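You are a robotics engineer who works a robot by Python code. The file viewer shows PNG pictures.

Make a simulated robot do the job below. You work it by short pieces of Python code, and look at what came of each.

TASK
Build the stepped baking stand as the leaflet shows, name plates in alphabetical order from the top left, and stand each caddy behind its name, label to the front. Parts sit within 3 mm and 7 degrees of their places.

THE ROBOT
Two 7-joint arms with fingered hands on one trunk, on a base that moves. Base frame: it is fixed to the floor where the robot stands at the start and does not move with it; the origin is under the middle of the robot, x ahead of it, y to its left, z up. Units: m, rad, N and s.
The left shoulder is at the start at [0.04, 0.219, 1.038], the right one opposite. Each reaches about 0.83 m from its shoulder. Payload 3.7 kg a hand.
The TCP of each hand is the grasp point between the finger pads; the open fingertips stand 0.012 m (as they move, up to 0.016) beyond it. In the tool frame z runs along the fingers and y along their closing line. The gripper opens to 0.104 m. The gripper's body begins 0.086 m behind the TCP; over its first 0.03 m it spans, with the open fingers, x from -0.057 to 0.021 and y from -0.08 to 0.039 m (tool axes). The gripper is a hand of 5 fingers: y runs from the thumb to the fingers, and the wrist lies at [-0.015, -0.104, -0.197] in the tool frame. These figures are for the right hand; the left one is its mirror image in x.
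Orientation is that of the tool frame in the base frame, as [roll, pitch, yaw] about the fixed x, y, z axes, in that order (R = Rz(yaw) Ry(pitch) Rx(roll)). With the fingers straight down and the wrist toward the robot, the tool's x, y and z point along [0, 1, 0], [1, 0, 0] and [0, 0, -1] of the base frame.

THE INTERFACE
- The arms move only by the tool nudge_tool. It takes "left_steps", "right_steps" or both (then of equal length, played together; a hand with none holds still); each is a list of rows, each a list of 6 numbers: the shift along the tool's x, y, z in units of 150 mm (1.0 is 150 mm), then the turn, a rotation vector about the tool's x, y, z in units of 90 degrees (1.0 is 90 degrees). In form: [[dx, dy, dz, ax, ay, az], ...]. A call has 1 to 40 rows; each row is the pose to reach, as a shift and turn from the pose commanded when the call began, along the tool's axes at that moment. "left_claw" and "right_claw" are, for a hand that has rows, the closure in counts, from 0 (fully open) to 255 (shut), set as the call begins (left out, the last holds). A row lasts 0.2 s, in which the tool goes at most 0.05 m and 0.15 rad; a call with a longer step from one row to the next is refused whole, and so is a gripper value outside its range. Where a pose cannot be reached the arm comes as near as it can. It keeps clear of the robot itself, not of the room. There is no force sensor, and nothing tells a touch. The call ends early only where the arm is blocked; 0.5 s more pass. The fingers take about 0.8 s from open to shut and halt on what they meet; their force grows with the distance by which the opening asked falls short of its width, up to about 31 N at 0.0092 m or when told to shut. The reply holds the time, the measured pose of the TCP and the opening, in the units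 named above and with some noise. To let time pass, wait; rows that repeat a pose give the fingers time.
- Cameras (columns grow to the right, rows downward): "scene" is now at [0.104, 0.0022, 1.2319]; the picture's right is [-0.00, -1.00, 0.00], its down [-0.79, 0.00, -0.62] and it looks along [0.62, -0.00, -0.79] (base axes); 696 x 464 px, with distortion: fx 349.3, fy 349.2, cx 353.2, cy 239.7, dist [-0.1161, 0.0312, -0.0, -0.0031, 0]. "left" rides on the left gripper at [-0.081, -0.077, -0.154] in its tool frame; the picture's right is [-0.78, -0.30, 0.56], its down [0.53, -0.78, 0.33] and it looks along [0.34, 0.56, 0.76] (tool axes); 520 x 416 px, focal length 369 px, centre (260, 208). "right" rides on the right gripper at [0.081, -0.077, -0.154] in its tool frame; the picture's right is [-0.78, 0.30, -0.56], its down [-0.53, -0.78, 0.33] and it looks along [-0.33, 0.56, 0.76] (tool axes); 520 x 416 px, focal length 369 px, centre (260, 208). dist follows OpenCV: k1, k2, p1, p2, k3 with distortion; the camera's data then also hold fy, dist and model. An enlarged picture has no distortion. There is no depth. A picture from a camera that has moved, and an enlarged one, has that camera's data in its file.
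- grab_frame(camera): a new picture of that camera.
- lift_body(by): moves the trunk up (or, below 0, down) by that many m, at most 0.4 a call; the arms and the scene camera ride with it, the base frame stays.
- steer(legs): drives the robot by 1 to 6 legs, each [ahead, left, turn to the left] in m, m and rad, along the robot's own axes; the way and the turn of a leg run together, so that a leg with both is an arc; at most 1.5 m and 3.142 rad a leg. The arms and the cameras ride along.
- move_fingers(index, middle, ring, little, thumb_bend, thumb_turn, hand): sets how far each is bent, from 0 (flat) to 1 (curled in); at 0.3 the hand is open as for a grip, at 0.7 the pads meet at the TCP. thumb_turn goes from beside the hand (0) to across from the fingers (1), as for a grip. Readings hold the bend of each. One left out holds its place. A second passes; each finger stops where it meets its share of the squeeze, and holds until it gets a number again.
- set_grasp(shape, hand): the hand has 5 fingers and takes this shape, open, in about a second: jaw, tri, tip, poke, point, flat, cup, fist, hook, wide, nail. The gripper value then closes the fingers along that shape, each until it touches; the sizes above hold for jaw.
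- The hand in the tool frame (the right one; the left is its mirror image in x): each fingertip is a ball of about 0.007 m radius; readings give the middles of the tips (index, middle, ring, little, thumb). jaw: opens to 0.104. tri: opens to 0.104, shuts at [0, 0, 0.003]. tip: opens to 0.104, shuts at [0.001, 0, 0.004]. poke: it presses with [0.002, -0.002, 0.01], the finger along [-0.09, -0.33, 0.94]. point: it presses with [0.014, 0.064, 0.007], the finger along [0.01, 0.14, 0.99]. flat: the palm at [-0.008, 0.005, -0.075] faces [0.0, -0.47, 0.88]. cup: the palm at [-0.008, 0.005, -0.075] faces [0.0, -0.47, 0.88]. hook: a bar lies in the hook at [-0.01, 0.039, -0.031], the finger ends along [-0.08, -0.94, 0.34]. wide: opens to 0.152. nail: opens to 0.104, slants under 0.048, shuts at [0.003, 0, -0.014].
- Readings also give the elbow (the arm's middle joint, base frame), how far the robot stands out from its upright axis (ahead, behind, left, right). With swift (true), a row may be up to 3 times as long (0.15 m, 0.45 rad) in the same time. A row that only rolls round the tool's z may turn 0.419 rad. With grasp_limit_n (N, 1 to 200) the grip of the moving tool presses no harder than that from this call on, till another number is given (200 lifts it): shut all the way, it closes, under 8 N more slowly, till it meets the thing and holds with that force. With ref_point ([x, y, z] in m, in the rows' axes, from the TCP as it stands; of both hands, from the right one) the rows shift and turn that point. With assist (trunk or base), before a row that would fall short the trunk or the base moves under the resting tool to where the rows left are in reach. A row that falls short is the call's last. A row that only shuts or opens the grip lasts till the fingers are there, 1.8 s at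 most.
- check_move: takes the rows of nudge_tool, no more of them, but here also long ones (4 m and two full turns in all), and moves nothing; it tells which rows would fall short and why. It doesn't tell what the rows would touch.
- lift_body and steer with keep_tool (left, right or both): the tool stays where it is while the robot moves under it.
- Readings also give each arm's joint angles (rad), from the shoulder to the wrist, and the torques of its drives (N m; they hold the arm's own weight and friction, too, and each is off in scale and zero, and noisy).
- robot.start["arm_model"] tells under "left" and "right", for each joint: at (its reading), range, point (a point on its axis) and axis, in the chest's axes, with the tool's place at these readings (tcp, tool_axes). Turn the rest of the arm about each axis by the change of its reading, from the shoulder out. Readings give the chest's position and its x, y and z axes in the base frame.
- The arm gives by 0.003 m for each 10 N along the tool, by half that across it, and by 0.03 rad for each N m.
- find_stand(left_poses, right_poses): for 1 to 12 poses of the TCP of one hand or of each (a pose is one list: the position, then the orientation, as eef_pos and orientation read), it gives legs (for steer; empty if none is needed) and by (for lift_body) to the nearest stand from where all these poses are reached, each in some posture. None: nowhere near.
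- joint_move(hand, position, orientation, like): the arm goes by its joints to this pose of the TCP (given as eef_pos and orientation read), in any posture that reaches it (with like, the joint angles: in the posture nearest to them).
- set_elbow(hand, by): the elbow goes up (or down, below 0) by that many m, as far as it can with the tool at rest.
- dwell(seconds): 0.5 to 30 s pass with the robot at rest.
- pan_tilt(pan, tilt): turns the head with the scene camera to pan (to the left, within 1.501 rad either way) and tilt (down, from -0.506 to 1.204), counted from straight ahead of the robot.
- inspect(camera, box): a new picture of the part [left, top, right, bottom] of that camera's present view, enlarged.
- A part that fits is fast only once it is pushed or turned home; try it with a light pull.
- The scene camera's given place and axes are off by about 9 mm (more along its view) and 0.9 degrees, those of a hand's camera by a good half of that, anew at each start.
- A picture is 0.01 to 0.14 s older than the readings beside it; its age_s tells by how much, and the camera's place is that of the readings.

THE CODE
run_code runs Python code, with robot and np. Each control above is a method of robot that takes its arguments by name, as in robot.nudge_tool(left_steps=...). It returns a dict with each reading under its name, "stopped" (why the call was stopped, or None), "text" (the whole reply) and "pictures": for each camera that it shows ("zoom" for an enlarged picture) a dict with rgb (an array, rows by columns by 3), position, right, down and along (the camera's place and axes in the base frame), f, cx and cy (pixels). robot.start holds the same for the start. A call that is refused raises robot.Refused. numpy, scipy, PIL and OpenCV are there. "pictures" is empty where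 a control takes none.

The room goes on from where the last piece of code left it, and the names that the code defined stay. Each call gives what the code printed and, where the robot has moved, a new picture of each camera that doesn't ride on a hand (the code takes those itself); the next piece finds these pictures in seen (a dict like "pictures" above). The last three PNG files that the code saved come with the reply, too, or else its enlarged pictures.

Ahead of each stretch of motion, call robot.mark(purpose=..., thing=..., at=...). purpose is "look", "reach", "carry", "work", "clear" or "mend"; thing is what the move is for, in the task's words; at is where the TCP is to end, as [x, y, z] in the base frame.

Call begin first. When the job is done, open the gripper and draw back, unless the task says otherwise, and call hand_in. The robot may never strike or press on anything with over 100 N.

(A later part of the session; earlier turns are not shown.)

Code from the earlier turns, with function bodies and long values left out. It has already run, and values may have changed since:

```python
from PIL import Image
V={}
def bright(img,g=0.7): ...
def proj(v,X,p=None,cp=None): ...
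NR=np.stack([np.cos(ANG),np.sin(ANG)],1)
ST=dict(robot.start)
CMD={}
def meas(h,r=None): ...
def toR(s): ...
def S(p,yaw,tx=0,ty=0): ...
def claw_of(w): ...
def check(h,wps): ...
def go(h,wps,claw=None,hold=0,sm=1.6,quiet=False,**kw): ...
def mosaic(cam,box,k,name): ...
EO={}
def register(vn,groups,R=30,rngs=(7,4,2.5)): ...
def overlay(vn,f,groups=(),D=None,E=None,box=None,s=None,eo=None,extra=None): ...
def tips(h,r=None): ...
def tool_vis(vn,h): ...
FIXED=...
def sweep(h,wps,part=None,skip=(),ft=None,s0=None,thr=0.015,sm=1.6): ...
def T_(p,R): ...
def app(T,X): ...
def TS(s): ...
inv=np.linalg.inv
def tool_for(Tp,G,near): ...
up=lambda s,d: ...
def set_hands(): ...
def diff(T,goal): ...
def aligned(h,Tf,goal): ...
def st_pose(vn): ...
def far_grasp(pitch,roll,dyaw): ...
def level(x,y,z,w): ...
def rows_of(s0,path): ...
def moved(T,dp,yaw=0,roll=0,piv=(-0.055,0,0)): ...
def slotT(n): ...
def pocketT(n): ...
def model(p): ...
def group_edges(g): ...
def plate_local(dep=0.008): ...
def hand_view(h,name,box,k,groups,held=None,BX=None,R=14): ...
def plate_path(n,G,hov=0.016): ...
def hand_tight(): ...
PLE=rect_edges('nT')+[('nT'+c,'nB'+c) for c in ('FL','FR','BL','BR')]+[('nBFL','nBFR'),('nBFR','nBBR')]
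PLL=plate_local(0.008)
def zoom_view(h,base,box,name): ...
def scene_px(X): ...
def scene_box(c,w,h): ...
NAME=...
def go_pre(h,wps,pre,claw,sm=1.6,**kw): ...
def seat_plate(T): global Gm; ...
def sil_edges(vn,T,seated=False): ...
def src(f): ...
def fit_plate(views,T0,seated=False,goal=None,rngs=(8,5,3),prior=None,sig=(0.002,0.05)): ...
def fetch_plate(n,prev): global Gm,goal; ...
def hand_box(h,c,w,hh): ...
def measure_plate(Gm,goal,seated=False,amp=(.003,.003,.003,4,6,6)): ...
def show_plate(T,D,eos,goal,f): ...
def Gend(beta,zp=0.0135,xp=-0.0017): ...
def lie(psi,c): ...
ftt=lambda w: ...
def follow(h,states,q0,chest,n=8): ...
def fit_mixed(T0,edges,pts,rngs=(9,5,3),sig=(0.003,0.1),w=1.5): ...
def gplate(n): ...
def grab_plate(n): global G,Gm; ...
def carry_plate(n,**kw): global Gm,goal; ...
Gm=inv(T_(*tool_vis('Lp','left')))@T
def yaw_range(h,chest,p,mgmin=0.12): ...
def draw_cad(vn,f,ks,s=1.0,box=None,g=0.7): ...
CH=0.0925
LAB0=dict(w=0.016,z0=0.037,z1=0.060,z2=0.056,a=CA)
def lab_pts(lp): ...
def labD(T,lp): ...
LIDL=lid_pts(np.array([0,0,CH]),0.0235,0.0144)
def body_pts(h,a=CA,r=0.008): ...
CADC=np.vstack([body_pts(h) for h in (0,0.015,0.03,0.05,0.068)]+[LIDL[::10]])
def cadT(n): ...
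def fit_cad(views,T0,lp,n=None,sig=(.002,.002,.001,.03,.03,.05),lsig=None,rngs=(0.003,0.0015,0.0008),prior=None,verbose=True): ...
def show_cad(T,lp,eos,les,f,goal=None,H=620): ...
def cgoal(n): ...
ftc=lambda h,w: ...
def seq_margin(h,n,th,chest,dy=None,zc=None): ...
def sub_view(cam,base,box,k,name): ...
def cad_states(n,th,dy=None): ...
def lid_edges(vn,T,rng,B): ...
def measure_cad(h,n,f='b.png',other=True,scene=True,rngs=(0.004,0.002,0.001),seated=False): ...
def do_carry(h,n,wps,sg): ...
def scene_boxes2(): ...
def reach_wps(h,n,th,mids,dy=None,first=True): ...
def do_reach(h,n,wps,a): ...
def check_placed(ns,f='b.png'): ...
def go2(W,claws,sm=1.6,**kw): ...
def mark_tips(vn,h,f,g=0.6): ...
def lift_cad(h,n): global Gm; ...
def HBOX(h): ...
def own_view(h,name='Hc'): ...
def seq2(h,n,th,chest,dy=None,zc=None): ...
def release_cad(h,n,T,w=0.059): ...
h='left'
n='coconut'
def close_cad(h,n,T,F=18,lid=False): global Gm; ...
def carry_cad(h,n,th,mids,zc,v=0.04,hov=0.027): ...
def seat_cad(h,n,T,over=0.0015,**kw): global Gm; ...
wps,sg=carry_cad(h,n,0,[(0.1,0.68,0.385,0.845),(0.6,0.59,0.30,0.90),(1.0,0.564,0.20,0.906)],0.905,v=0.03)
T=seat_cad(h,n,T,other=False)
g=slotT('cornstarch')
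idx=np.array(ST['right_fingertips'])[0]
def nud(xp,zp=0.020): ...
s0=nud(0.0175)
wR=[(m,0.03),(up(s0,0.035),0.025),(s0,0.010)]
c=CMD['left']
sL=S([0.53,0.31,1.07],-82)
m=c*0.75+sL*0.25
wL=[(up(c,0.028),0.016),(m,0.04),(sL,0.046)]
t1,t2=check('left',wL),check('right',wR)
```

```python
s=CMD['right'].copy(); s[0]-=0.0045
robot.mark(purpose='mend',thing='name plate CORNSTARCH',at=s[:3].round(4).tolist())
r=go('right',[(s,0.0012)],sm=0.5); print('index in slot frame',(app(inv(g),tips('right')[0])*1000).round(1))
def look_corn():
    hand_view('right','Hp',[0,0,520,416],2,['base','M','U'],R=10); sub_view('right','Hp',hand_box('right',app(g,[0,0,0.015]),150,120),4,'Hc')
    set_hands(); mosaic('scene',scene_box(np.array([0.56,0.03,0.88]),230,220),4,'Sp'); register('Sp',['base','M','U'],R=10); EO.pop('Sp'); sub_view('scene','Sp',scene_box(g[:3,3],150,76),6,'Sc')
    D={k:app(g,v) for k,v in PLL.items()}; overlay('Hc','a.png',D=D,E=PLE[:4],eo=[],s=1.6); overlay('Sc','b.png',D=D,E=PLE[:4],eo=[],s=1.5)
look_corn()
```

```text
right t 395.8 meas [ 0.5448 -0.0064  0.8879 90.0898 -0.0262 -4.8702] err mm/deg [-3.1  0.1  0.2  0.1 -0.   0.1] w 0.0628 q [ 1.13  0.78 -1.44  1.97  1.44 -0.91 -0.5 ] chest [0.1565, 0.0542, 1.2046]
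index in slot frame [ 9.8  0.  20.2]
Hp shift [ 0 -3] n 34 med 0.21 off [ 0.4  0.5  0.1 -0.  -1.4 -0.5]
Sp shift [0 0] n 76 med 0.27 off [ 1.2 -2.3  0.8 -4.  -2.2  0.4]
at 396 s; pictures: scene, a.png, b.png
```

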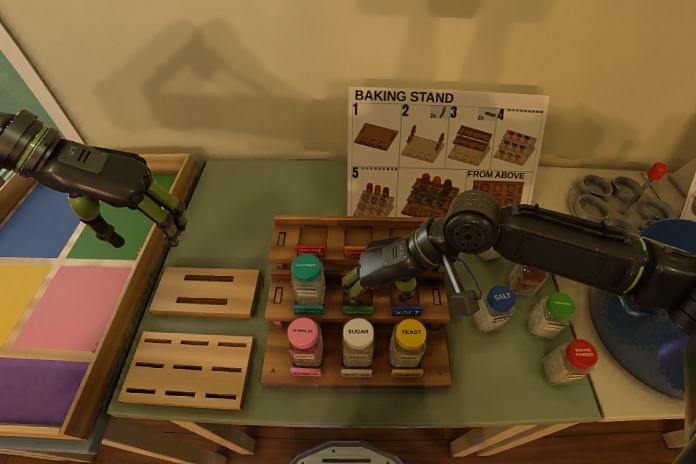

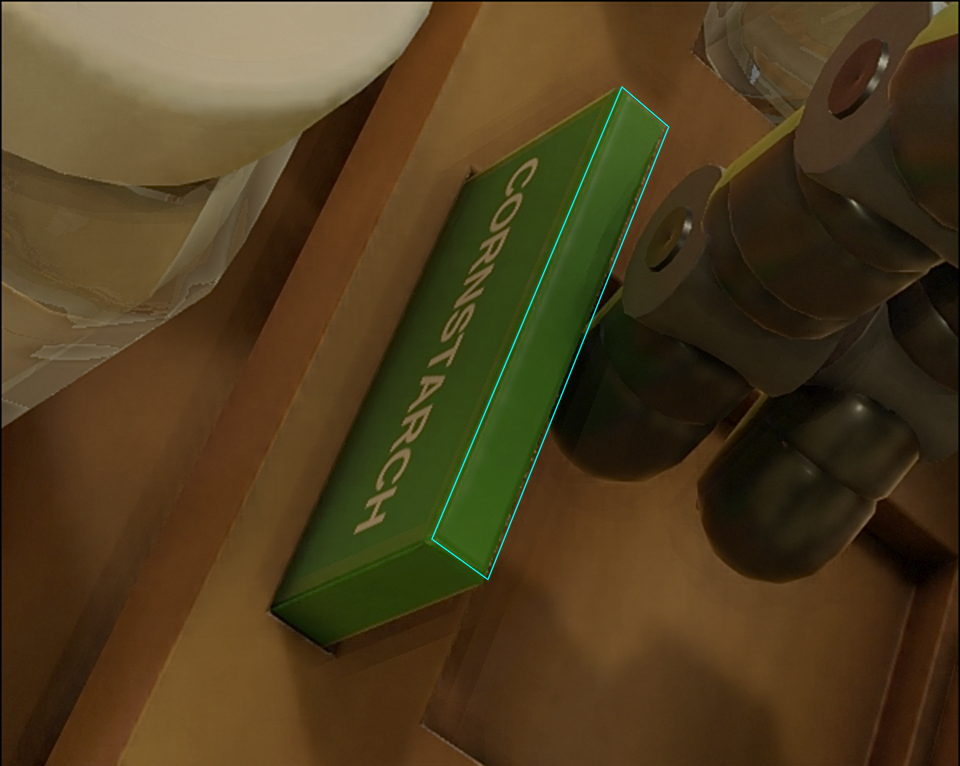

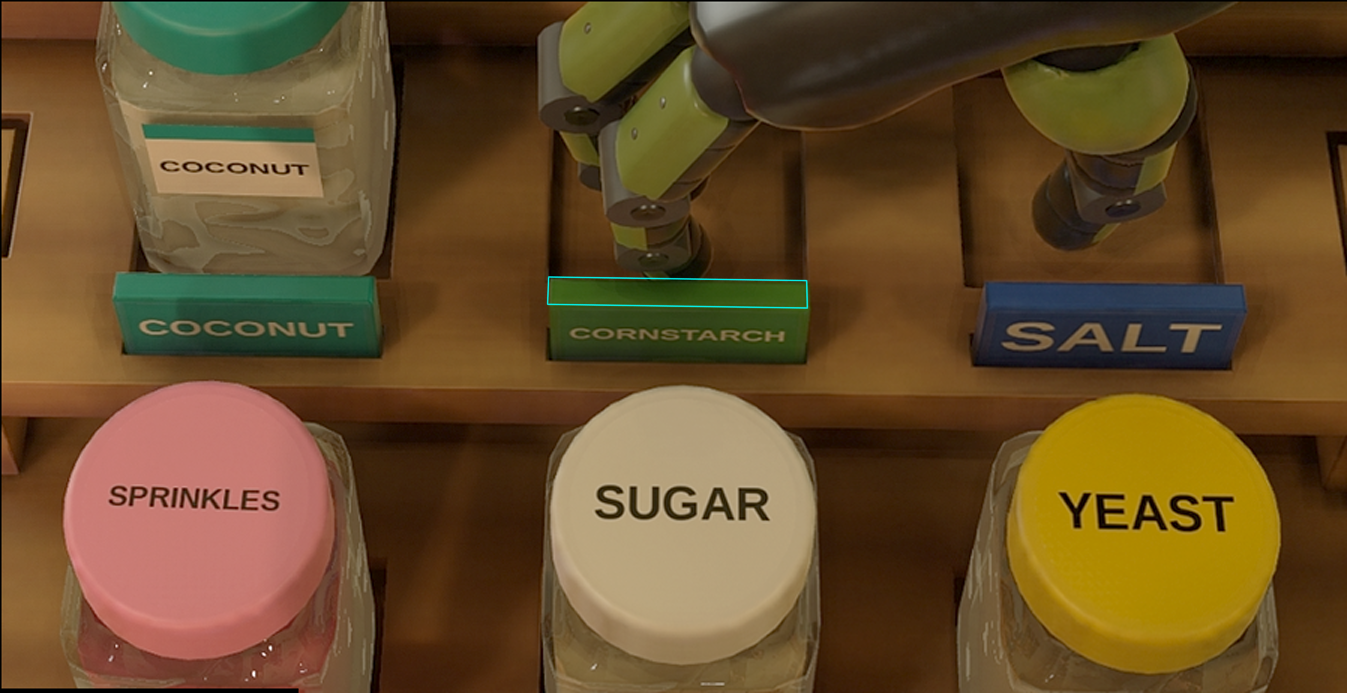

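```python
ZG=0.0715; h='right'; n='cornstarch'; th=90
c=CMD[h].copy(); b1=c.copy(); b1[0]+=0.008; b1[2]+=0.002
wps,a=reach_wps(h,n,th,[(0.2,0.553,-0.05,0.95),(0.9,0.533,-0.29,0.955)],first=False)
wps=[(b1,0.004),(up(b1,0.025),0.016)]+wps; wps[-3]=(up(a,0.06),0.035); wps[-2]=(up(a,0.035),0.02); wps[-1]=(a,0.013)
sweep(h,wps,thr=0.015,skip=('lid'+n,)); print(FIXED['pot'])
T=do_reach(h,n,wps,a)
sub=None
if T is not None and np.linalg.norm(app(inv(T_(*meas(h)))@T,[0,0,CH])[:2])<0.005:
    T=close_cad(h,n,T)
    set_hands(); mosaic('scene',scene_box(np.array([0.56,0.03,0.88]),230,220),5,'Sp'); register('Sp',['base','M','U'],R=10); EO.pop('Sp')
    D={};E=[]
    for m in NAME:
        D.update({m+k:app(slotT(m),v) for k,v in PLL.items()}); E+=[(m+a_,m+b_) for a_,b_ in PLE[:4]]
    overlay('Sp','b.png',D=D,E=E,eo=[],s=1.1)
```

```text
hand 17 rows: {'shM0': (np.float64(12.5), 0.0), 'setsalt0': (np.float64(11.0), 0.0), 'setcornstarch0': (np.float64(2.3), 0.0), 'ccornstarch': (np.float64(5.3), 16.3), 'pot': (np.float64(3.7), 17.0)}
(array([ 0.56, -0.62,  0.89]), 0.0, [0.17, 0.2, 0.1])
right t 400.2 meas [ 0.5272 -0.3267  0.8715 81.257  -0.2122 -0.0253] err mm/deg [-1.8 -0.8  0.8  0.  -0.2 -0. ] w 0.0628 q [ 1.03  1.42 -1.4   1.64  2.15 -1.06 -1.48] chest [0.1548, 0.0523, 1.2049]
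cad n {'Hc': (8, 54)} med 0.25 sd [0.13 0.18 0.3  0.   0.   0.28]
[-1.    0.28  0.87  0.    0.   -1.27] lid in tool [-0.0007  0.0011 -0.0211]
yaw off -1.32
right t 402.0 meas [ 0.5273 -0.3266  0.8719 81.2572 -0.1947  0.0879] err mm/deg [-1.7 -0.7  1.2  0.  -0.2  0.1] w 0.0419 q [ 1.03  1.42 -1.4   1.64  2.15 -1.06 -1.48] chest [0.1549, 0.0523, 1.2049]
[[0.0089, 0.0285, 0.0043], [-0.0088, 0.0288, 0.0041], [0.0007, -0.0305, 0.0026]]
cad n {'Hc': (8, 45)} med 0.19 sd [0.27 0.61 0.38 0.34 0.17 0.34]
shift on closing [-0.19 -0.66  0.26  0.67  0.07  0.32]
lid in tool [-0.0008 -0.0008 -0.0209]
Sp shift [0 0] n 110 med 0.29 off [-0.1 -1.3  0.3 -2.3 -0.2  0.3]
at 402 s; pictures: scene, a.png, b.png
```

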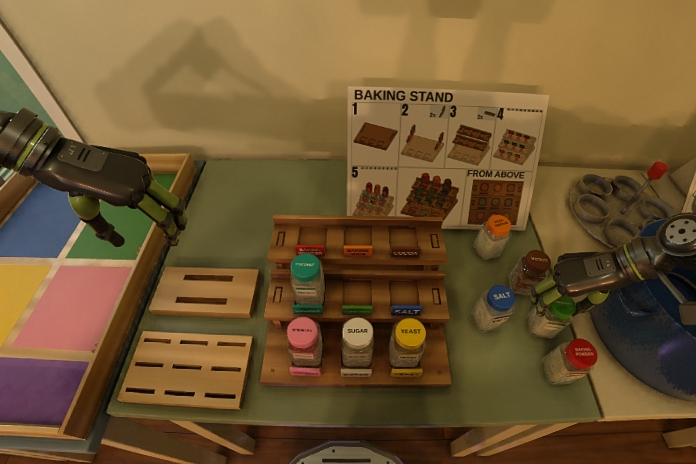

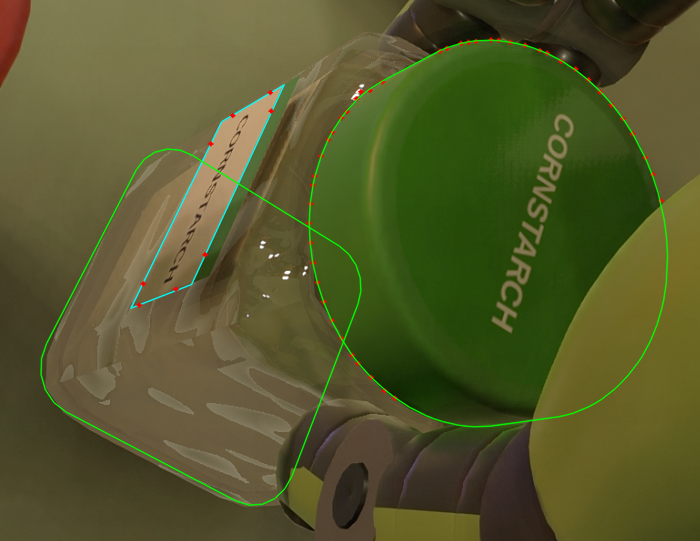

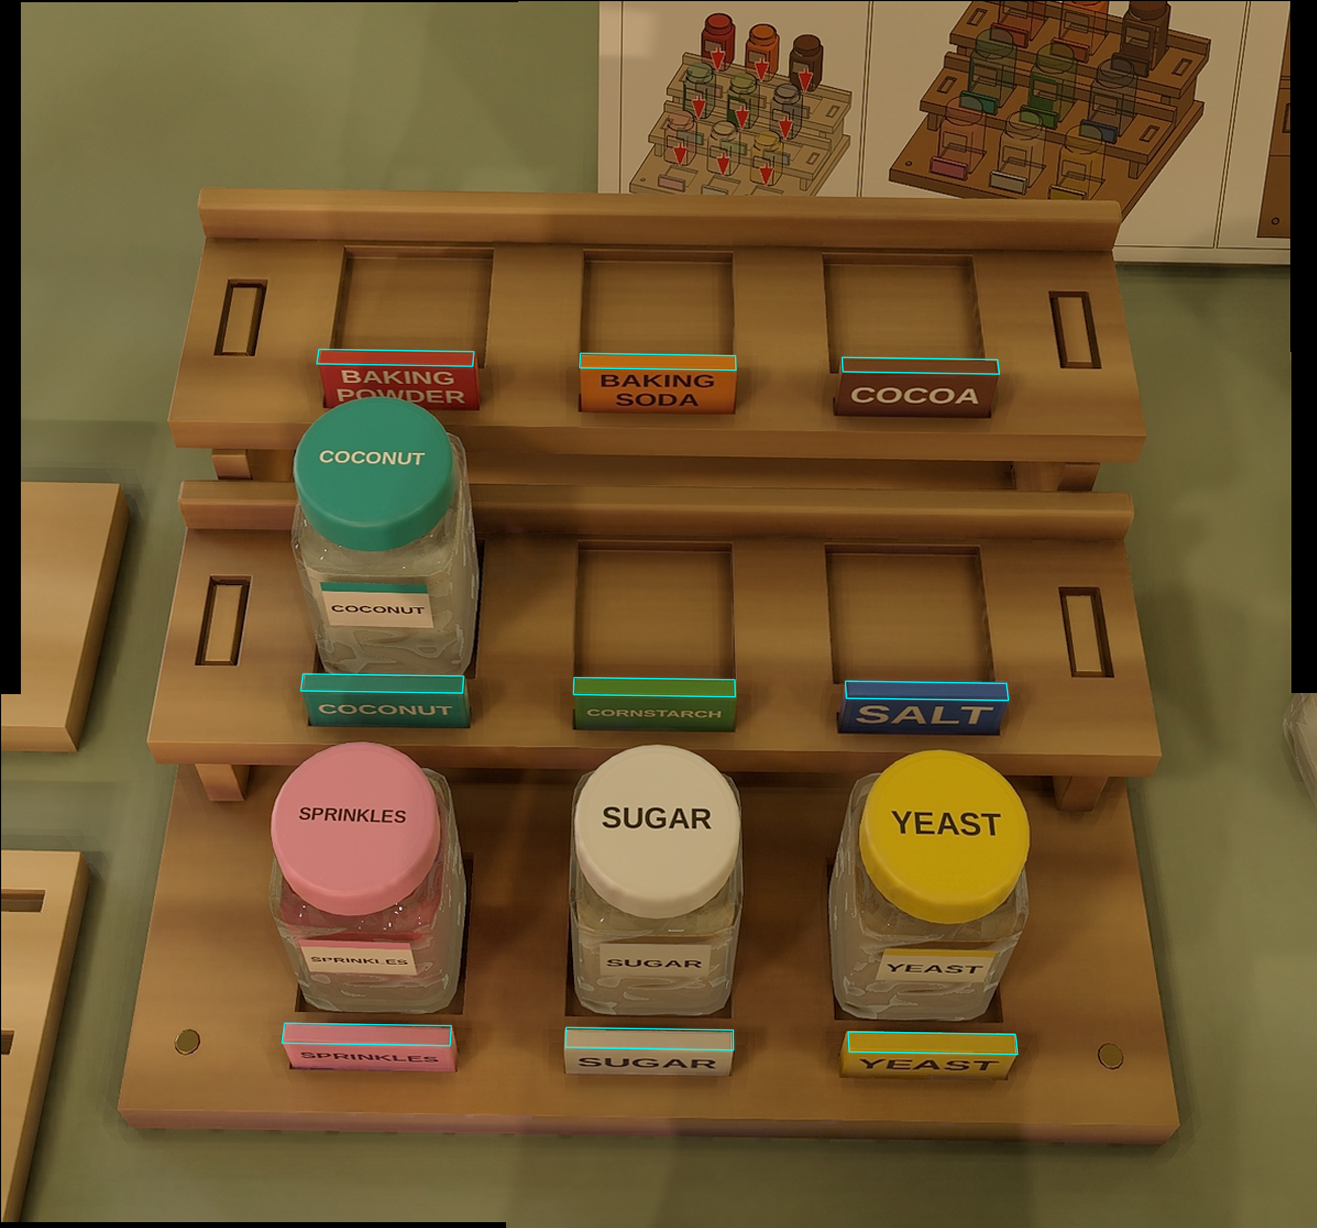

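```python
def carry_cad(h,n,th,mids,zc,v=0.04,hov=0.027):
    c=CMD[h]; G=inv(TS(c))@T_(*meas(h))@Gm; sg=tool_for(cgoal(n),G,th); dz=sg[2]-cgoal(n)[2,3]
    wps=[(up(c,0.014),0.008)]
    for m in mids:
        s=c*(1-m[0])+sg*m[0]; s[:3]=[m[1],m[2],(m[3] if len(m)>3 else zc)+dz]; wps.append((s,v if len(wps)>1 else v*0.75))
    s=sg.copy(); s[2]=max(sg[2]+0.045,min(wps[-1][0][2],zc+dz)); wps+=[(s,v*0.7),(up(sg,hov),0.012)]
    sweep(h,wps+[(sg,0.01)],app(G,CADC),skip=('c'+n,'lid'+n,'table'),thr=0.015); return wps,sg
wps,sg=carry_cad(h,n,90,[(0.05,0.531,-0.322,0.885),(0.4,0.545,-0.285,0.918),(1.0,0.565,-0.15,0.918),(1.0,0.565,-0.02,0.912)],0.908,v=0.036)
if do_carry(h,n,wps,sg): T=measure_cad(h,n)
```

```text
hand 22 rows: {'ccoconut': (np.float64(12.9), 22.0), 'pot': (np.float64(3.7), 0.0), 'lidcoconut': (np.float64(12.7), 22.0)}
part 22 rows: {'shM0': (np.float64(-5.5), 22.0), 'shM1': (np.float64(4.2), 19.0), 'setcornstarch0': (np.float64(12.2), 18.7)}
right t 406.8 meas [ 0.5657  0.03    0.9573 90.7207 -0.8346 -0.1251] err mm/deg [-1.8 -2.5  2.2  0.1 -0.2  0.1] w 0.037 q [ 1.3   0.62 -1.4   1.84  1.62 -1.06 -0.45] chest [0.1567, 0.0535, 1.209]
[[0.0086, 0.0258, 0.0039], [-0.009, 0.027, 0.004], [-0.0001, -0.0275, 0.0028]]
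Hp shift [-2  2] n 34 med 0.23 off [ 0.4 -0.   2.7  2.1 -1.2  1.1]
Sp shift [1 0] n 78 med 0.28 off [ 0.7 -1.3  0.3 -2.2 -1.5  0.4]
Op shift [3 2] n 62 med 0.24 off [-1.5  0.2 -0.7  2.  -0.7 -0.6]
cad n {'Hc': (6, 25), 'Sc': (8, 33), 'Oc': (6, 24)} med 0.69 sd [0.29 0.81 0.24 0.59 0.26 0.6 ]
cornstarch to goal [-4.01 -3.06 27.12 -2.77  4.03  4.18] vs expected [-4.46 -3.47  0.94 -2.87  3.91  4.07]
at 407 s; pictures: scene, b.png
```

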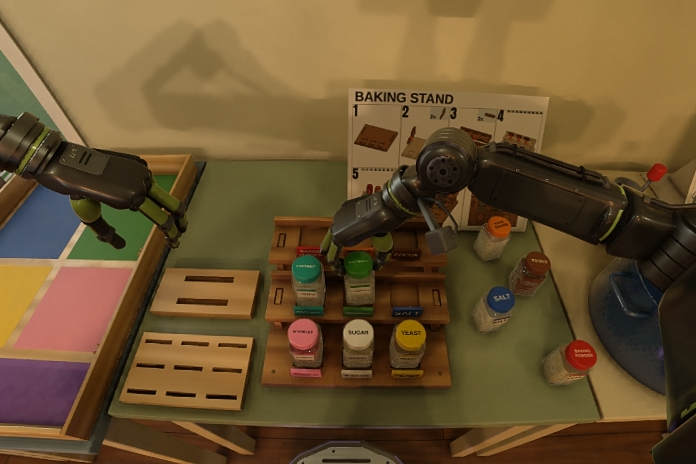

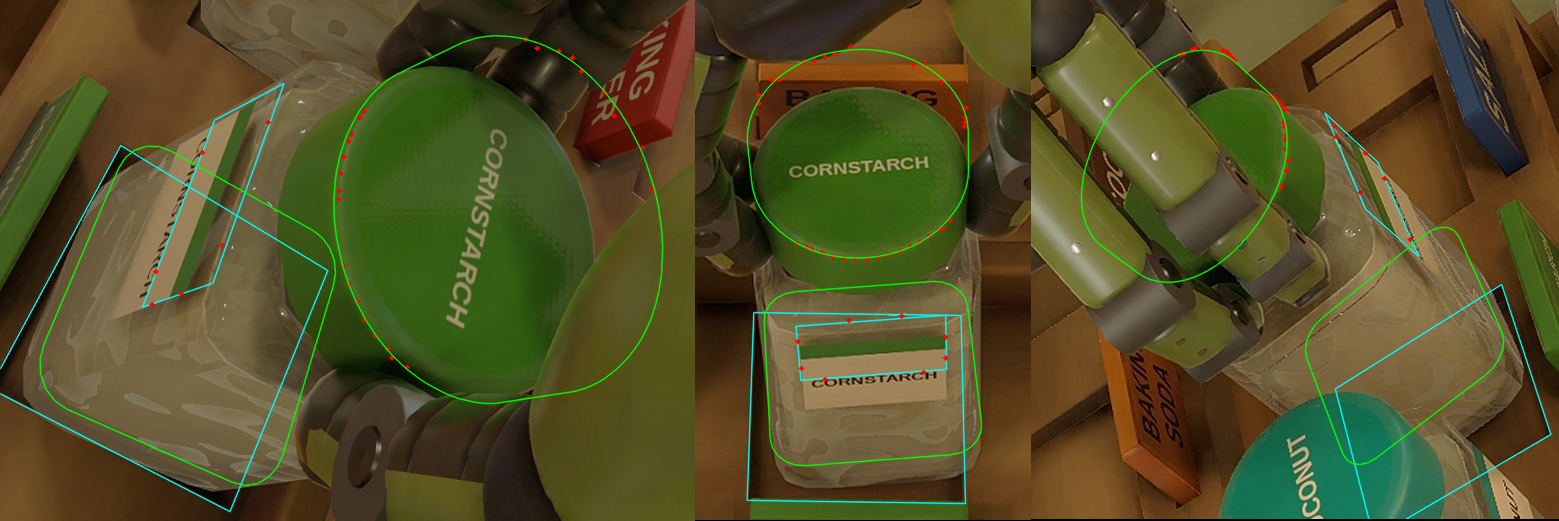

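```python
def search_cad(views,Tp,n,dzs=np.arange(0,0.021,0.002)):
    best_=None
    for dz in dzs:
        T0=Tp.copy(); T0[2,3]-=dz
        T,l,eos,les=fit_cad(views,T0,LAB0,n,sig=(.003,.003,.002,.04,.04,.06),rngs=(0.002,0.001),verbose=False)
        sc=0
        for vn in views:
            e,ok=les[vn]; d=np.abs((proj(V[vn],app(T,LIDL))@NR.T).max(0)-(e*NR).sum(1)); sc+=(ok&(d<1)).sum()
        if best_ is None or sc>best_[0]: best_=(sc,dz,T)
    print('search',best_[:2]); return best_[2]
hand_tight(); Tp=T_(*tool_vis('Hp',h))@Gm; views=['Hc','Sc','Oc']
T=search_cad(views,Tp,n,np.arange(0.008,0.021,0.002))
T,l,eos,les=fit_cad(views,T,LAB0,n,sig=(.003,.003,.002,.04,.04,.06),rngs=(0.003,0.0015,0.001)); print(diff(T,cgoal(n)),diff(T,Tp),app(inv(T_(*tool_vis('Hp',h)))@T,[0,0,CH])); show_cad(T,l,eos,les,'b.png',cgoal(n),H=520)
sub_view('scene','Sp',[455,205,615,400],4,'Sq'); Image.fromarray(V['Sq']['rgb']).save('a.png')
for m in ('salt','cocoa','powder','soda'):
    Tq,l,eos,les=fit_cad(['Sq'],cadT(m),LAB0,m,sig=(.003,.003,.0003,1e-5,1e-5,.05),rngs=(0.004,0.002,0.001),verbose=False); print(m,diff(Tq,cadT(m)))
```

```text
search (np.int64(111), np.float64(0.01))
cad n {'Hc': (8, 45), 'Sc': (8, 49), 'Oc': (8, 29)} med 0.18 sd [0.22 0.37 0.13 0.27 0.17 0.38]
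[-3.35 -3.93 13.55 -2.92  3.09  3.6 ] [ -3.8   -4.34 -12.62  -3.02   2.97   3.49] [-0.0016  0.0001 -0.0081]
salt [-0.42  0.23 -0.03 -0.    0.    0.27]
cocoa [-0.61  0.41 -0.03  0.    0.    0.03]
powder [-0.28  0.07 -0.01 -0.    0.   -0.2 ]
soda [-0.77  0.52 -0.03  0.    0.   -0.02]
at 407 s; pictures: b.png, a.png
```

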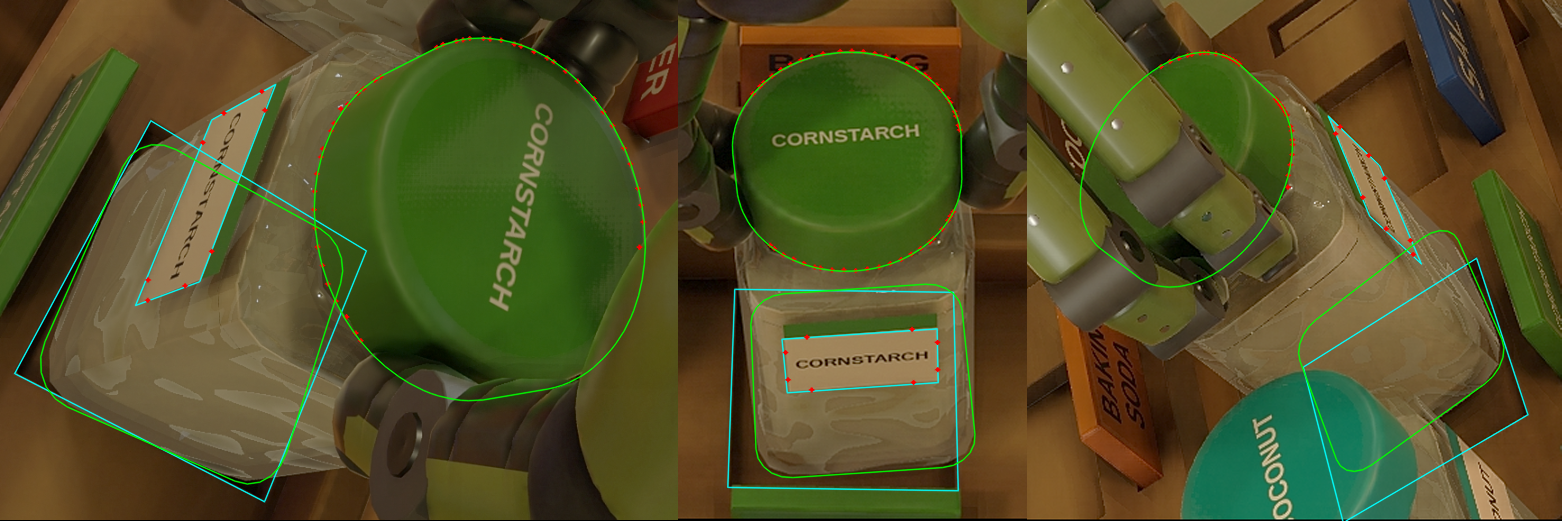

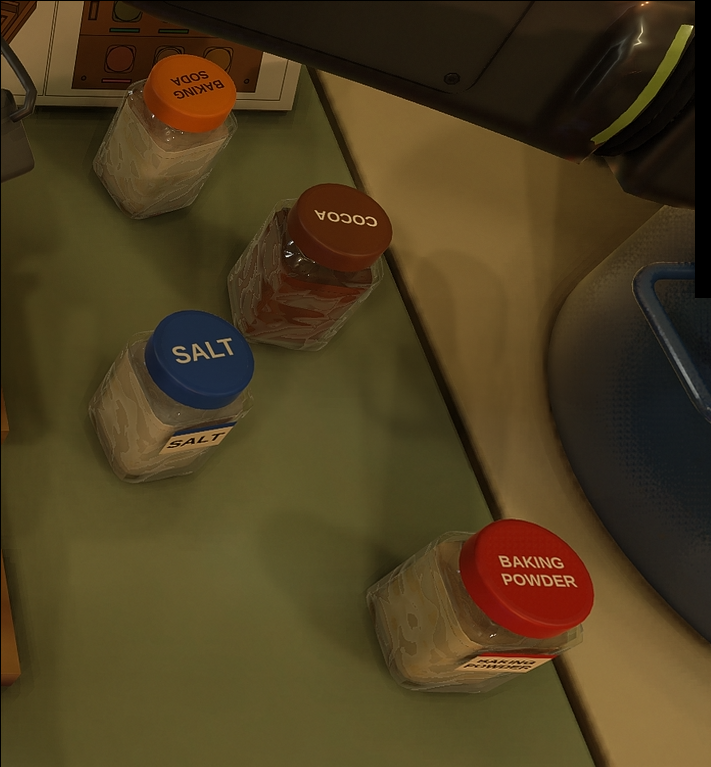

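```python
Gq=inv(TS(CMD[h]))@T; sg=aligned(h,T,cgoal(n)); sweep(h,[(up(sg,0.0135),0.003),(sg,0.004)],app(Gq,CADC),skip=('c'+n,'lid'+n,'table'),thr=0.015)
T=seat_cad(h,n,T)
```

```text
hand 11 rows: {}
part 11 rows: {'shM0': (np.float64(-5.5), 11.0), 'shM1': (np.float64(4.2), 8.0), 'setcornstarch0': (np.float64(7.9), 0.0)}
right t 409.1 meas [ 0.5646  0.0309  0.9444 87.0525  2.092  -3.4361] err mm/deg [-1.2 -0.1  4.1  0.1 -0.1 -0.1] w 0.037 q [ 1.25  0.68 -1.41  1.92  1.5  -0.95 -0.38] chest [0.1562, 0.0532, 1.209]
Hp shift [3 1] n 40 med 0.22 off [-0.3 -0.2  0.7  0.3 -2.9  2. ]
Sp shift [1 0] n 78 med 0.25 off [-0.6 -0.8  0.1 -1.4  0.4  0. ]
Op shift [2 2] n 68 med 0.22 off [-1.8  0.2 -0.8  2.5  0.5 -1.4]
cad n {'Hc': (8, 46), 'Sc': (8, 58), 'Oc': (4, 31)} med 0.14 sd [0.22 0.37 0.12 0.27 0.17 0.29]
cornstarch to goal [-1.8   0.03  1.03 -0.09  0.39 -0.67] vs expected [-0.6   0.16 -0.35 -0.1   0.48 -0.56]
at 409 s; pictures: scene, c.png
```

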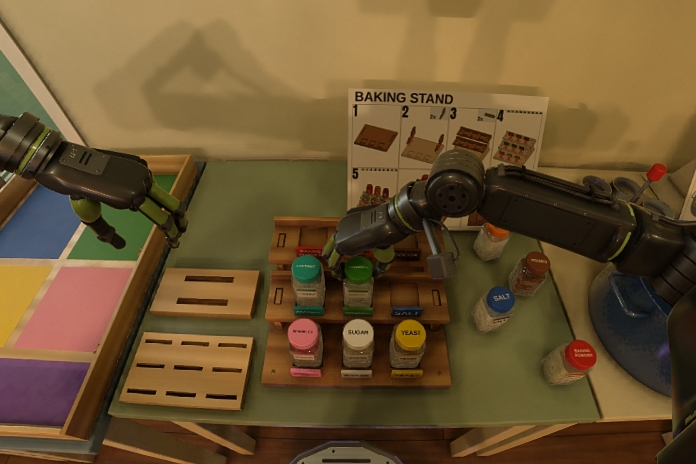

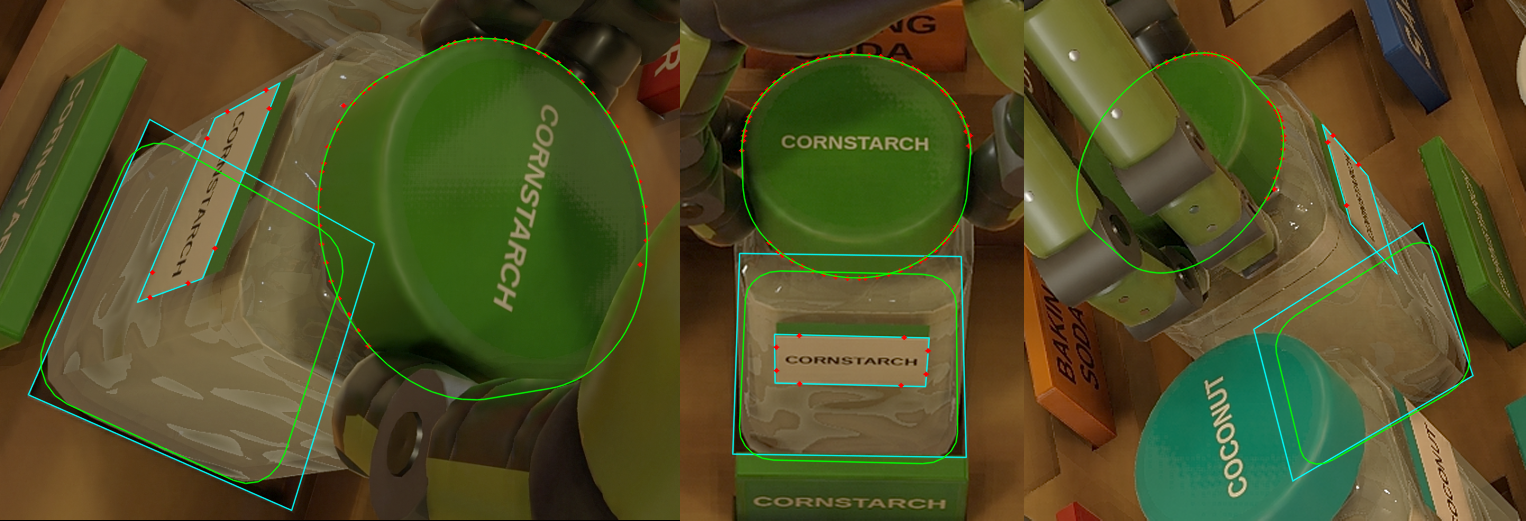

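```python
release_cad('right','cornstarch',T,w=0.058)
ZG=0.066; n='salt'; th=90
def reach_wps(h,n,th,mids,dy=None,rise=0.03):
    c=CMD[h]; a,b=cad_states(n,th,dy); wps=[(up(c,rise),0.015)]
    for m in mids:
        s=c*(1-m[0])+a*m[0]; s[:3]=m[1:4]; wps.append((s,0.044))
    return wps+[(up(a,0.062),0.035),(up(a,0.038),0.02),(a,0.013)],a
def do_reach(h,n,wps,a,w=0.061):
    t=check(h,wps)
    if not t.startswith('every'): print(t); return None
    robot.mark(purpose='reach',thing='caddy '+NAME[n],at=a[:3].round(4).tolist())
    r=go(h,wps,claw=claw_of(w))
    if r['stopped']: return None
    own_view(h); T,l,eos,les=fit_cad(['Hc'],cadT(n),LAB0,n,sig=(.002,.002,.0005,1e-5,1e-5,.05),rngs=(0.004,0.002,0.001)); print(diff(T,cadT(n)),'lid in tool',app(inv(T_(*meas(h)))@T,[0,0,CH]).round(4))
    show_cad(T,l,eos,les,'a.png',H=600); return T
wps,a=reach_wps(h,n,th,[(0.2,0.562,-0.02,0.99),(0.9,0.547,-0.19,0.96)],rise=0.034); a[0]+=0.001
sweep(h,wps,ft=ftc(h,0.061),thr=0.015,skip=('lid'+n,))
T=do_reach(h,n,wps,a)
check_placed(['coconut','cornstarch'],'c.png')
if T is not None and np.linalg.norm(app(inv(T_(*meas(h)))@T,[0,0,CH])[:2])<0.005:
    T=close_cad(h,n,T,F=24); T=lift_cad(h,n)
```

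```text
right t 410.5 meas [ 0.5641  0.0302  0.9449 87.0486  2.0407 -3.3188] err mm/deg [-1.7 -0.8  1.6  0.1 -0.1  0. ] w 0.0588 q [ 1.25  0.68 -1.4   1.92  1.5  -0.95 -0.38] chest [0.1564, 0.0535, 1.209]
hand 15 rows: {'csalt': (np.float64(4.7), 13.7), 'ccornstarch': (np.float64(6.1), 0.0), 'ccoconut': (np.float64(12.3), 0.0), 'lidcornstarch': (np.float64(7.0), 0.0), 'lidcoconut': (np.float64(12.8), 0.0)}
right t 414.4 meas [  0.5438  -0.2185   0.8661 100.691   -0.1003   0.0394] err mm/deg [-1.1  0.8  0.4 -0.3 -0.1  0. ] w 0.061 q [ 1.03  1.15 -1.33  1.69  1.98 -1.18 -1.43] chest [0.1552, 0.0524, 1.2079]
cad n {'Hc': (6, 52)} med 0.14 sd [0.11 0.15 0.25 0.   0.   0.22]
[-0.71  0.01  0.07 -0.    0.   -1.37] lid in tool [ 0.0007 -0.0007 -0.0262]
Sp shift [1 0] n 104 med 0.29 off [ 0.4 -1.2  0.2 -2.  -0.8  0.5]
coconut placed [-0.46  0.26 -0.05  0.02  0.29 -1.12] 8 72
cornstarch placed [-0.76 -0.17  0.05 -0.    0.24 -0.17] 8 72
yaw off -1.07
right t 416.4 meas [  0.5439  -0.2186   0.8661 100.6911  -0.2129   0.0181] err mm/deg [-1.   0.7  0.4 -0.3 -0.2  0. ] w 0.04 q [ 1.03  1.15 -1.33  1.69  1.98 -1.18 -1.42] chest [0.1553, 0.0525, 1.2079]
[[0.0085, 0.0288, 0.0039], [-0.0088, 0.028, 0.0042], [0.0013, -0.0305, 0.0034]]
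cad n {'Hc': (8, 46)} med 0.16 sd [0.29 0.63 0.35 0.35 0.18 0.34]
shift on closing [-0.59  0.18 -0.03  0.25  0.47  0.37]
lid in tool [ 0.0007 -0.0009 -0.0261]
right t 417.7 meas [  0.5425  -0.2178   0.8813 100.691   -0.1003   0.0394] err mm/deg [-2.4  1.5  1.6 -0.3 -0.1  0. ] w 0.0395 q [ 1.05  1.16 -1.31  1.71  1.98 -1.2  -1.4 ] chest [0.1555, 0.0523, 1.2079]
[[0.008, 0.0289, 0.0037], [-0.0088, 0.028, 0.0042], [0.0013, -0.0305, 0.0034]]
cad n {'Hc': (8, 46)} med 0.16 sd [0.31 0.67 0.41 0.36 0.18 0.35]
shift in hand on lifting [ 0.33  0.21 -0.25  0.3  -0.46  0.14]
lid in tool [ 0.0011 -0.001  -0.0259]
at 418 s; pictures: scene, c.png, a.png, b.png
```

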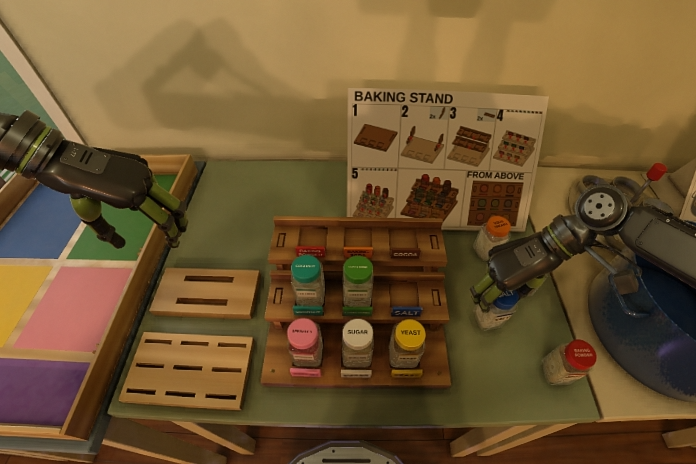

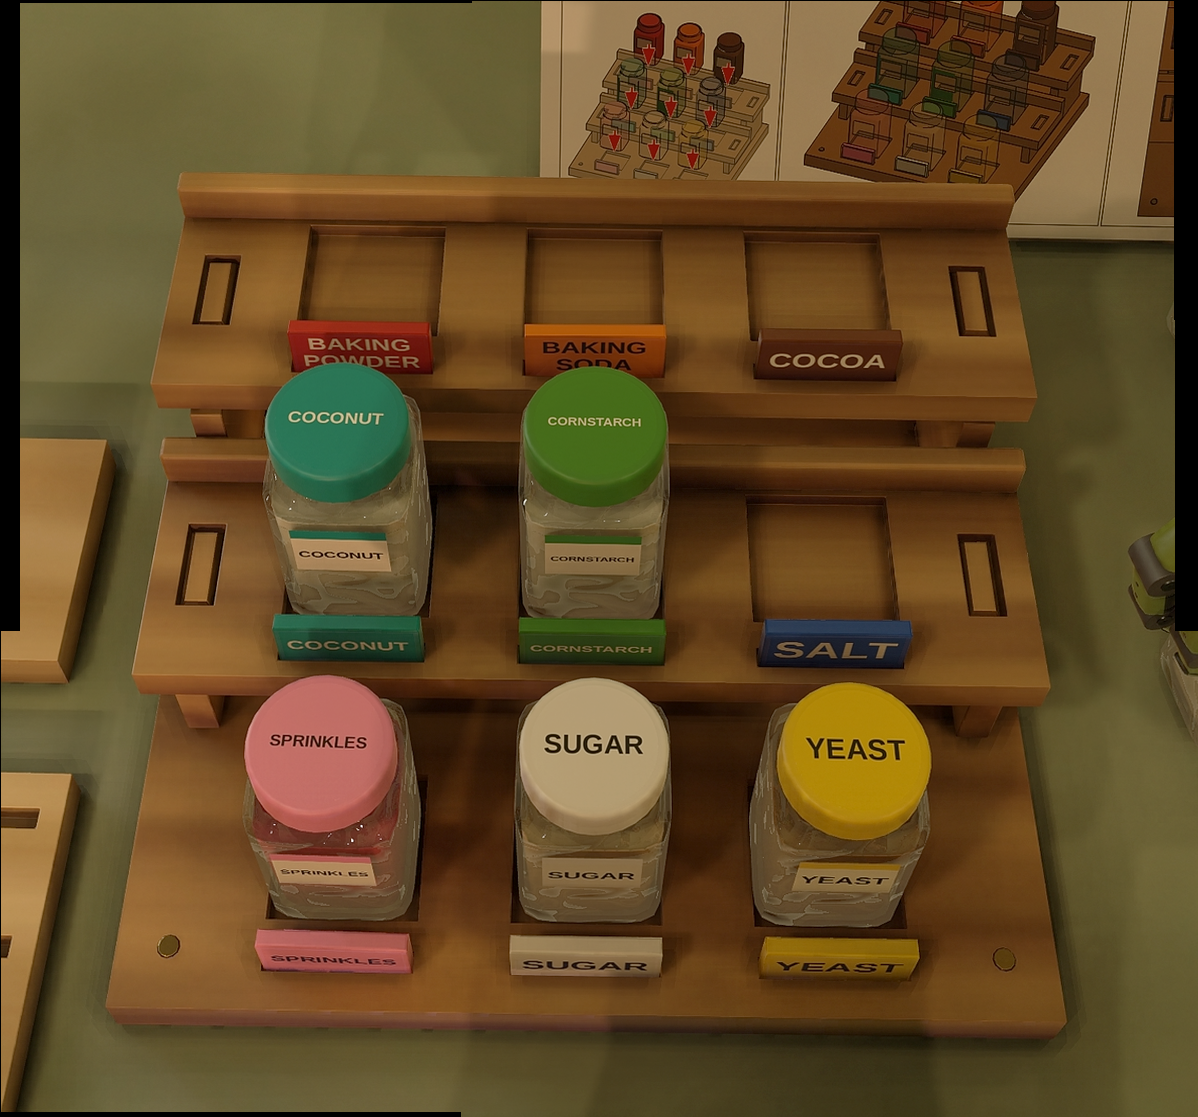

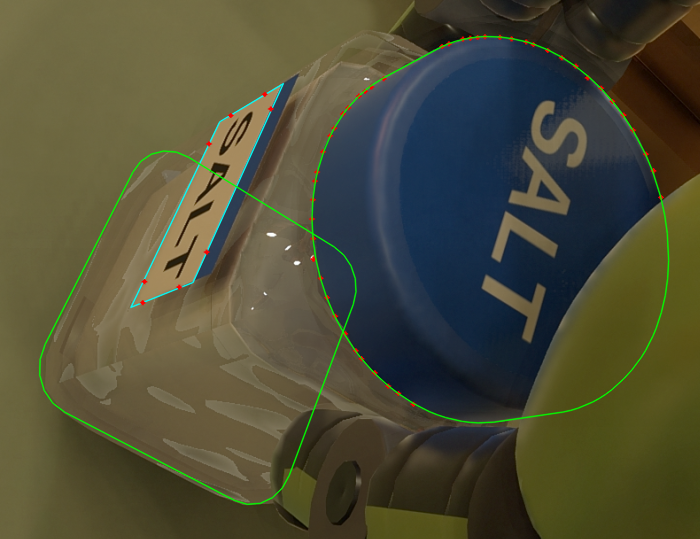

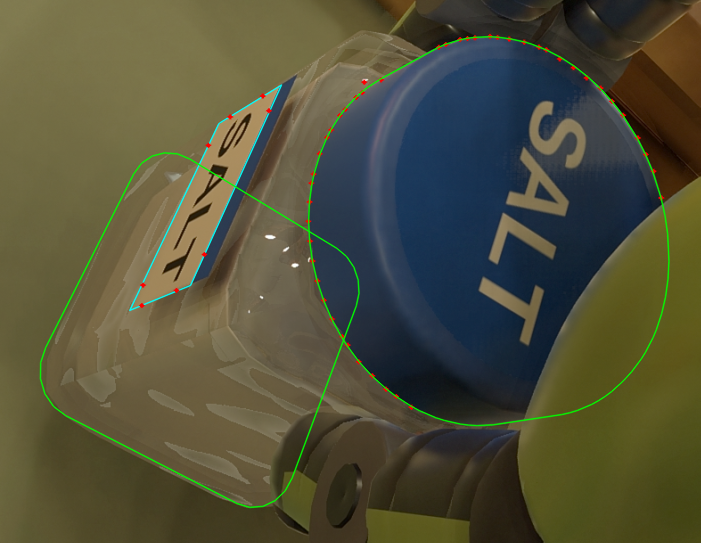

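```python
def carry_cad(h,n,th,mids,zc,v=0.04,hov=0.027):
    c=CMD[h]; G=inv(TS(c))@T_(*meas(h))@Gm; sg=tool_for(cgoal(n),G,th); dz=sg[2]-cgoal(n)[2,3]
    wps=[]
    for m in mids:
        s=c*(1-m[0])+sg*m[0]; s[:3]=[m[1],m[2],(m[3] if len(m)>3 else zc)+dz]; wps.append((s,v if wps else v*0.75))
    s=sg.copy(); s[2]=max(sg[2]+0.045,min(wps[-1][0][2],zc+dz)); wps+=[(s,v*0.7),(up(sg,hov),0.012)]
    sweep(h,wps+[(sg,0.01)],app(G,CADC),skip=('c'+n,'lid'+n,'table'),thr=0.018); return wps,sg
wps,sg=carry_cad(h,n,90,[(0.4,0.552,-0.212,0.875),(0.9,0.564,-0.17,0.908)],0.906,v=0.03)
if do_carry(h,n,wps,sg): T=measure_cad(h,n)
```

```text
hand 17 rows: {'ccornstarch': (np.float64(14.4), 17.0), 'lidcornstarch': (np.float64(15.2), 17.0)}
part 17 rows: {'shM0': (np.float64(-5.5), 17.0), 'shM1': (np.float64(4.2), 14.0), 'shT0': (np.float64(16.6), 13.0), 'setsalt0': (np.float64(12.2), 13.3)}
right t 420.9 meas [ 0.5674 -0.0537  0.9522 90.55   -0.7793  0.0498] err mm/deg [-1.9  0.3  2.5  0.  -0.1 -0. ] w 0.0394 q [ 1.24  0.85 -1.34  1.88  1.73 -1.1  -0.66] chest [0.1562, 0.053, 1.208]
[[0.0091, 0.0283, 0.0039], [-0.0088, 0.028, 0.0042], [0.0013, -0.0305, 0.0034]]
Hp shift [ 1 -1] n 54 med 0.3 off [-0.6  0.9  2.1  0.3 -1.5  3.1]
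Sp shift [1 0] n 80 med 0.3 off [ 1.4 -2.2  0.4 -3.8 -2.5  0.7]
Op shift [-1  1] n 66 med 0.23 off [ 0.4 -0.1 -0.6  1.2  0.6 -1. ]
cad n {'Hc': (8, 46), 'Sc': (8, 41), 'Oc': (6, 31)} med 0.15 sd [0.21 0.36 0.11 0.25 0.16 0.32]
salt to goal [ 0.31 -1.89 25.82 -0.18  0.19  0.3 ] vs expected [-0.26 -0.53  0.38 -0.17  0.1   0.06]
at 421 s; pictures: scene, b.png
```

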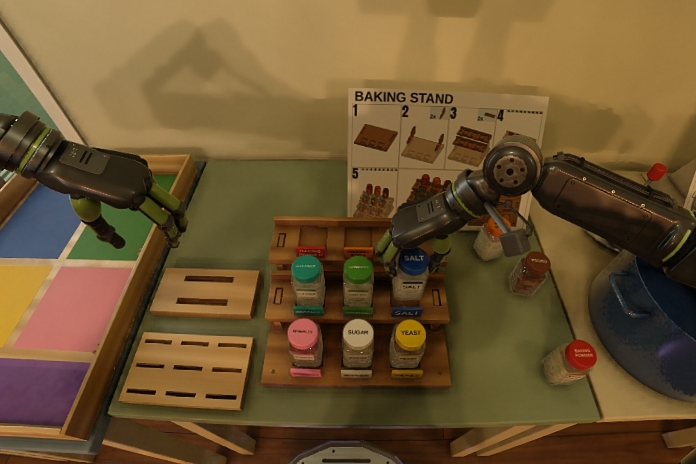

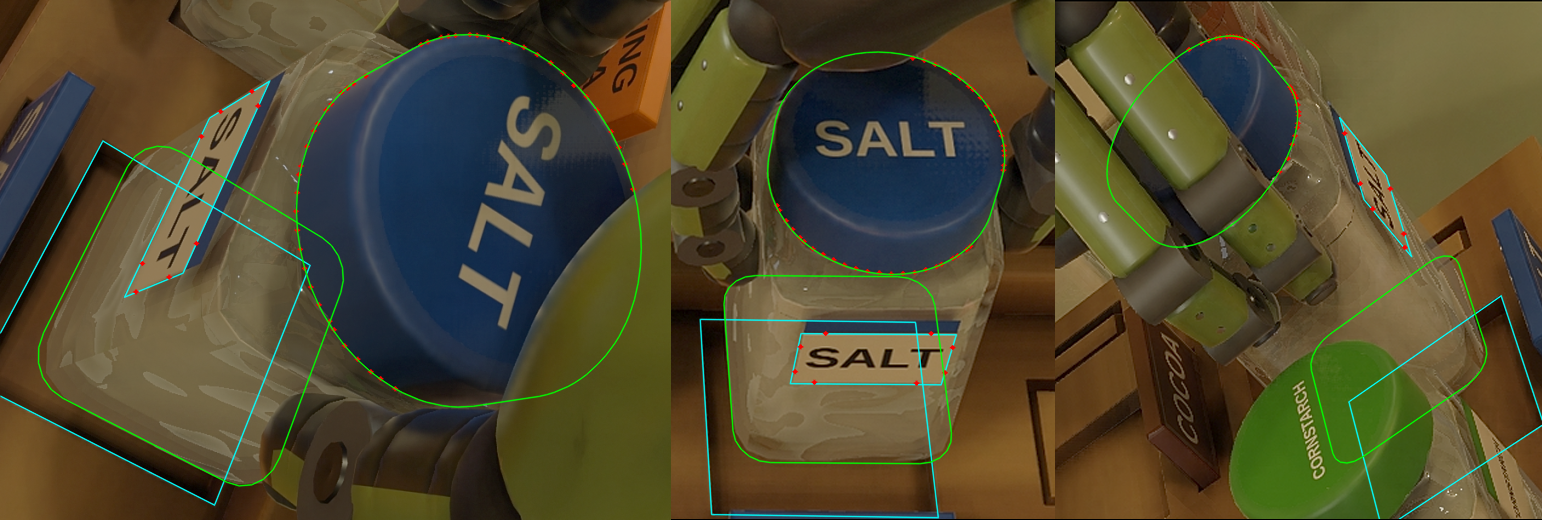

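```python
def seat_cad(h,n,T,over=0.0015,**kw):
    global Gm
    goal=cgoal(n); Gm=inv(T_(*tool_vis('Hp',h)))@T; sg=aligned(h,T,goal); z=diff(T,goal)[2]/1000
    wps=[(up(sg,min(z,0.023)),0.003),(up(sg,0.009),0.007),(up(sg,-over),0.004)]
    r=go(h,wps,sm=1.0)
    return measure_cad(h,n,'c.png',**kw)
T=seat_cad(h,n,T)
```

```text
right t 422.5 meas [ 0.568  -0.0523  0.9253 90.2049 -0.4915 -0.2309] err mm/deg [-0.7  0.1  2.9  0.  -0.  -0.1] w 0.0393 q [ 1.19  0.84 -1.35  1.87  1.69 -1.05 -0.68] chest [0.156, 0.0529, 1.2081]
Hp shift [1 3] n 50 med 0.24 off [ 0.  -1.2  1.2  0.8 -1.4  2.5]
Sp shift [1 0] n 78 med 0.23 off [ 0.9 -2.7  0.6 -4.6 -1.8  0.4]
Op shift [-1  1] n 64 med 0.25 off [ 0.5  0.  -0.3  1.9  1.  -0.5]
cad n {'Hc': (6, 47), 'Sc': (8, 44), 'Oc': (6, 31)} med 0.21 sd [0.26 0.38 0.12 0.27 0.19 0.33]
salt to goal [-0.28  1.02  0.88 -0.1   0.65  0.28] vs expected [-0.55 -0.26  0.21 -0.22  0.76  0.28]
at 423 s; pictures: scene, c.png
```

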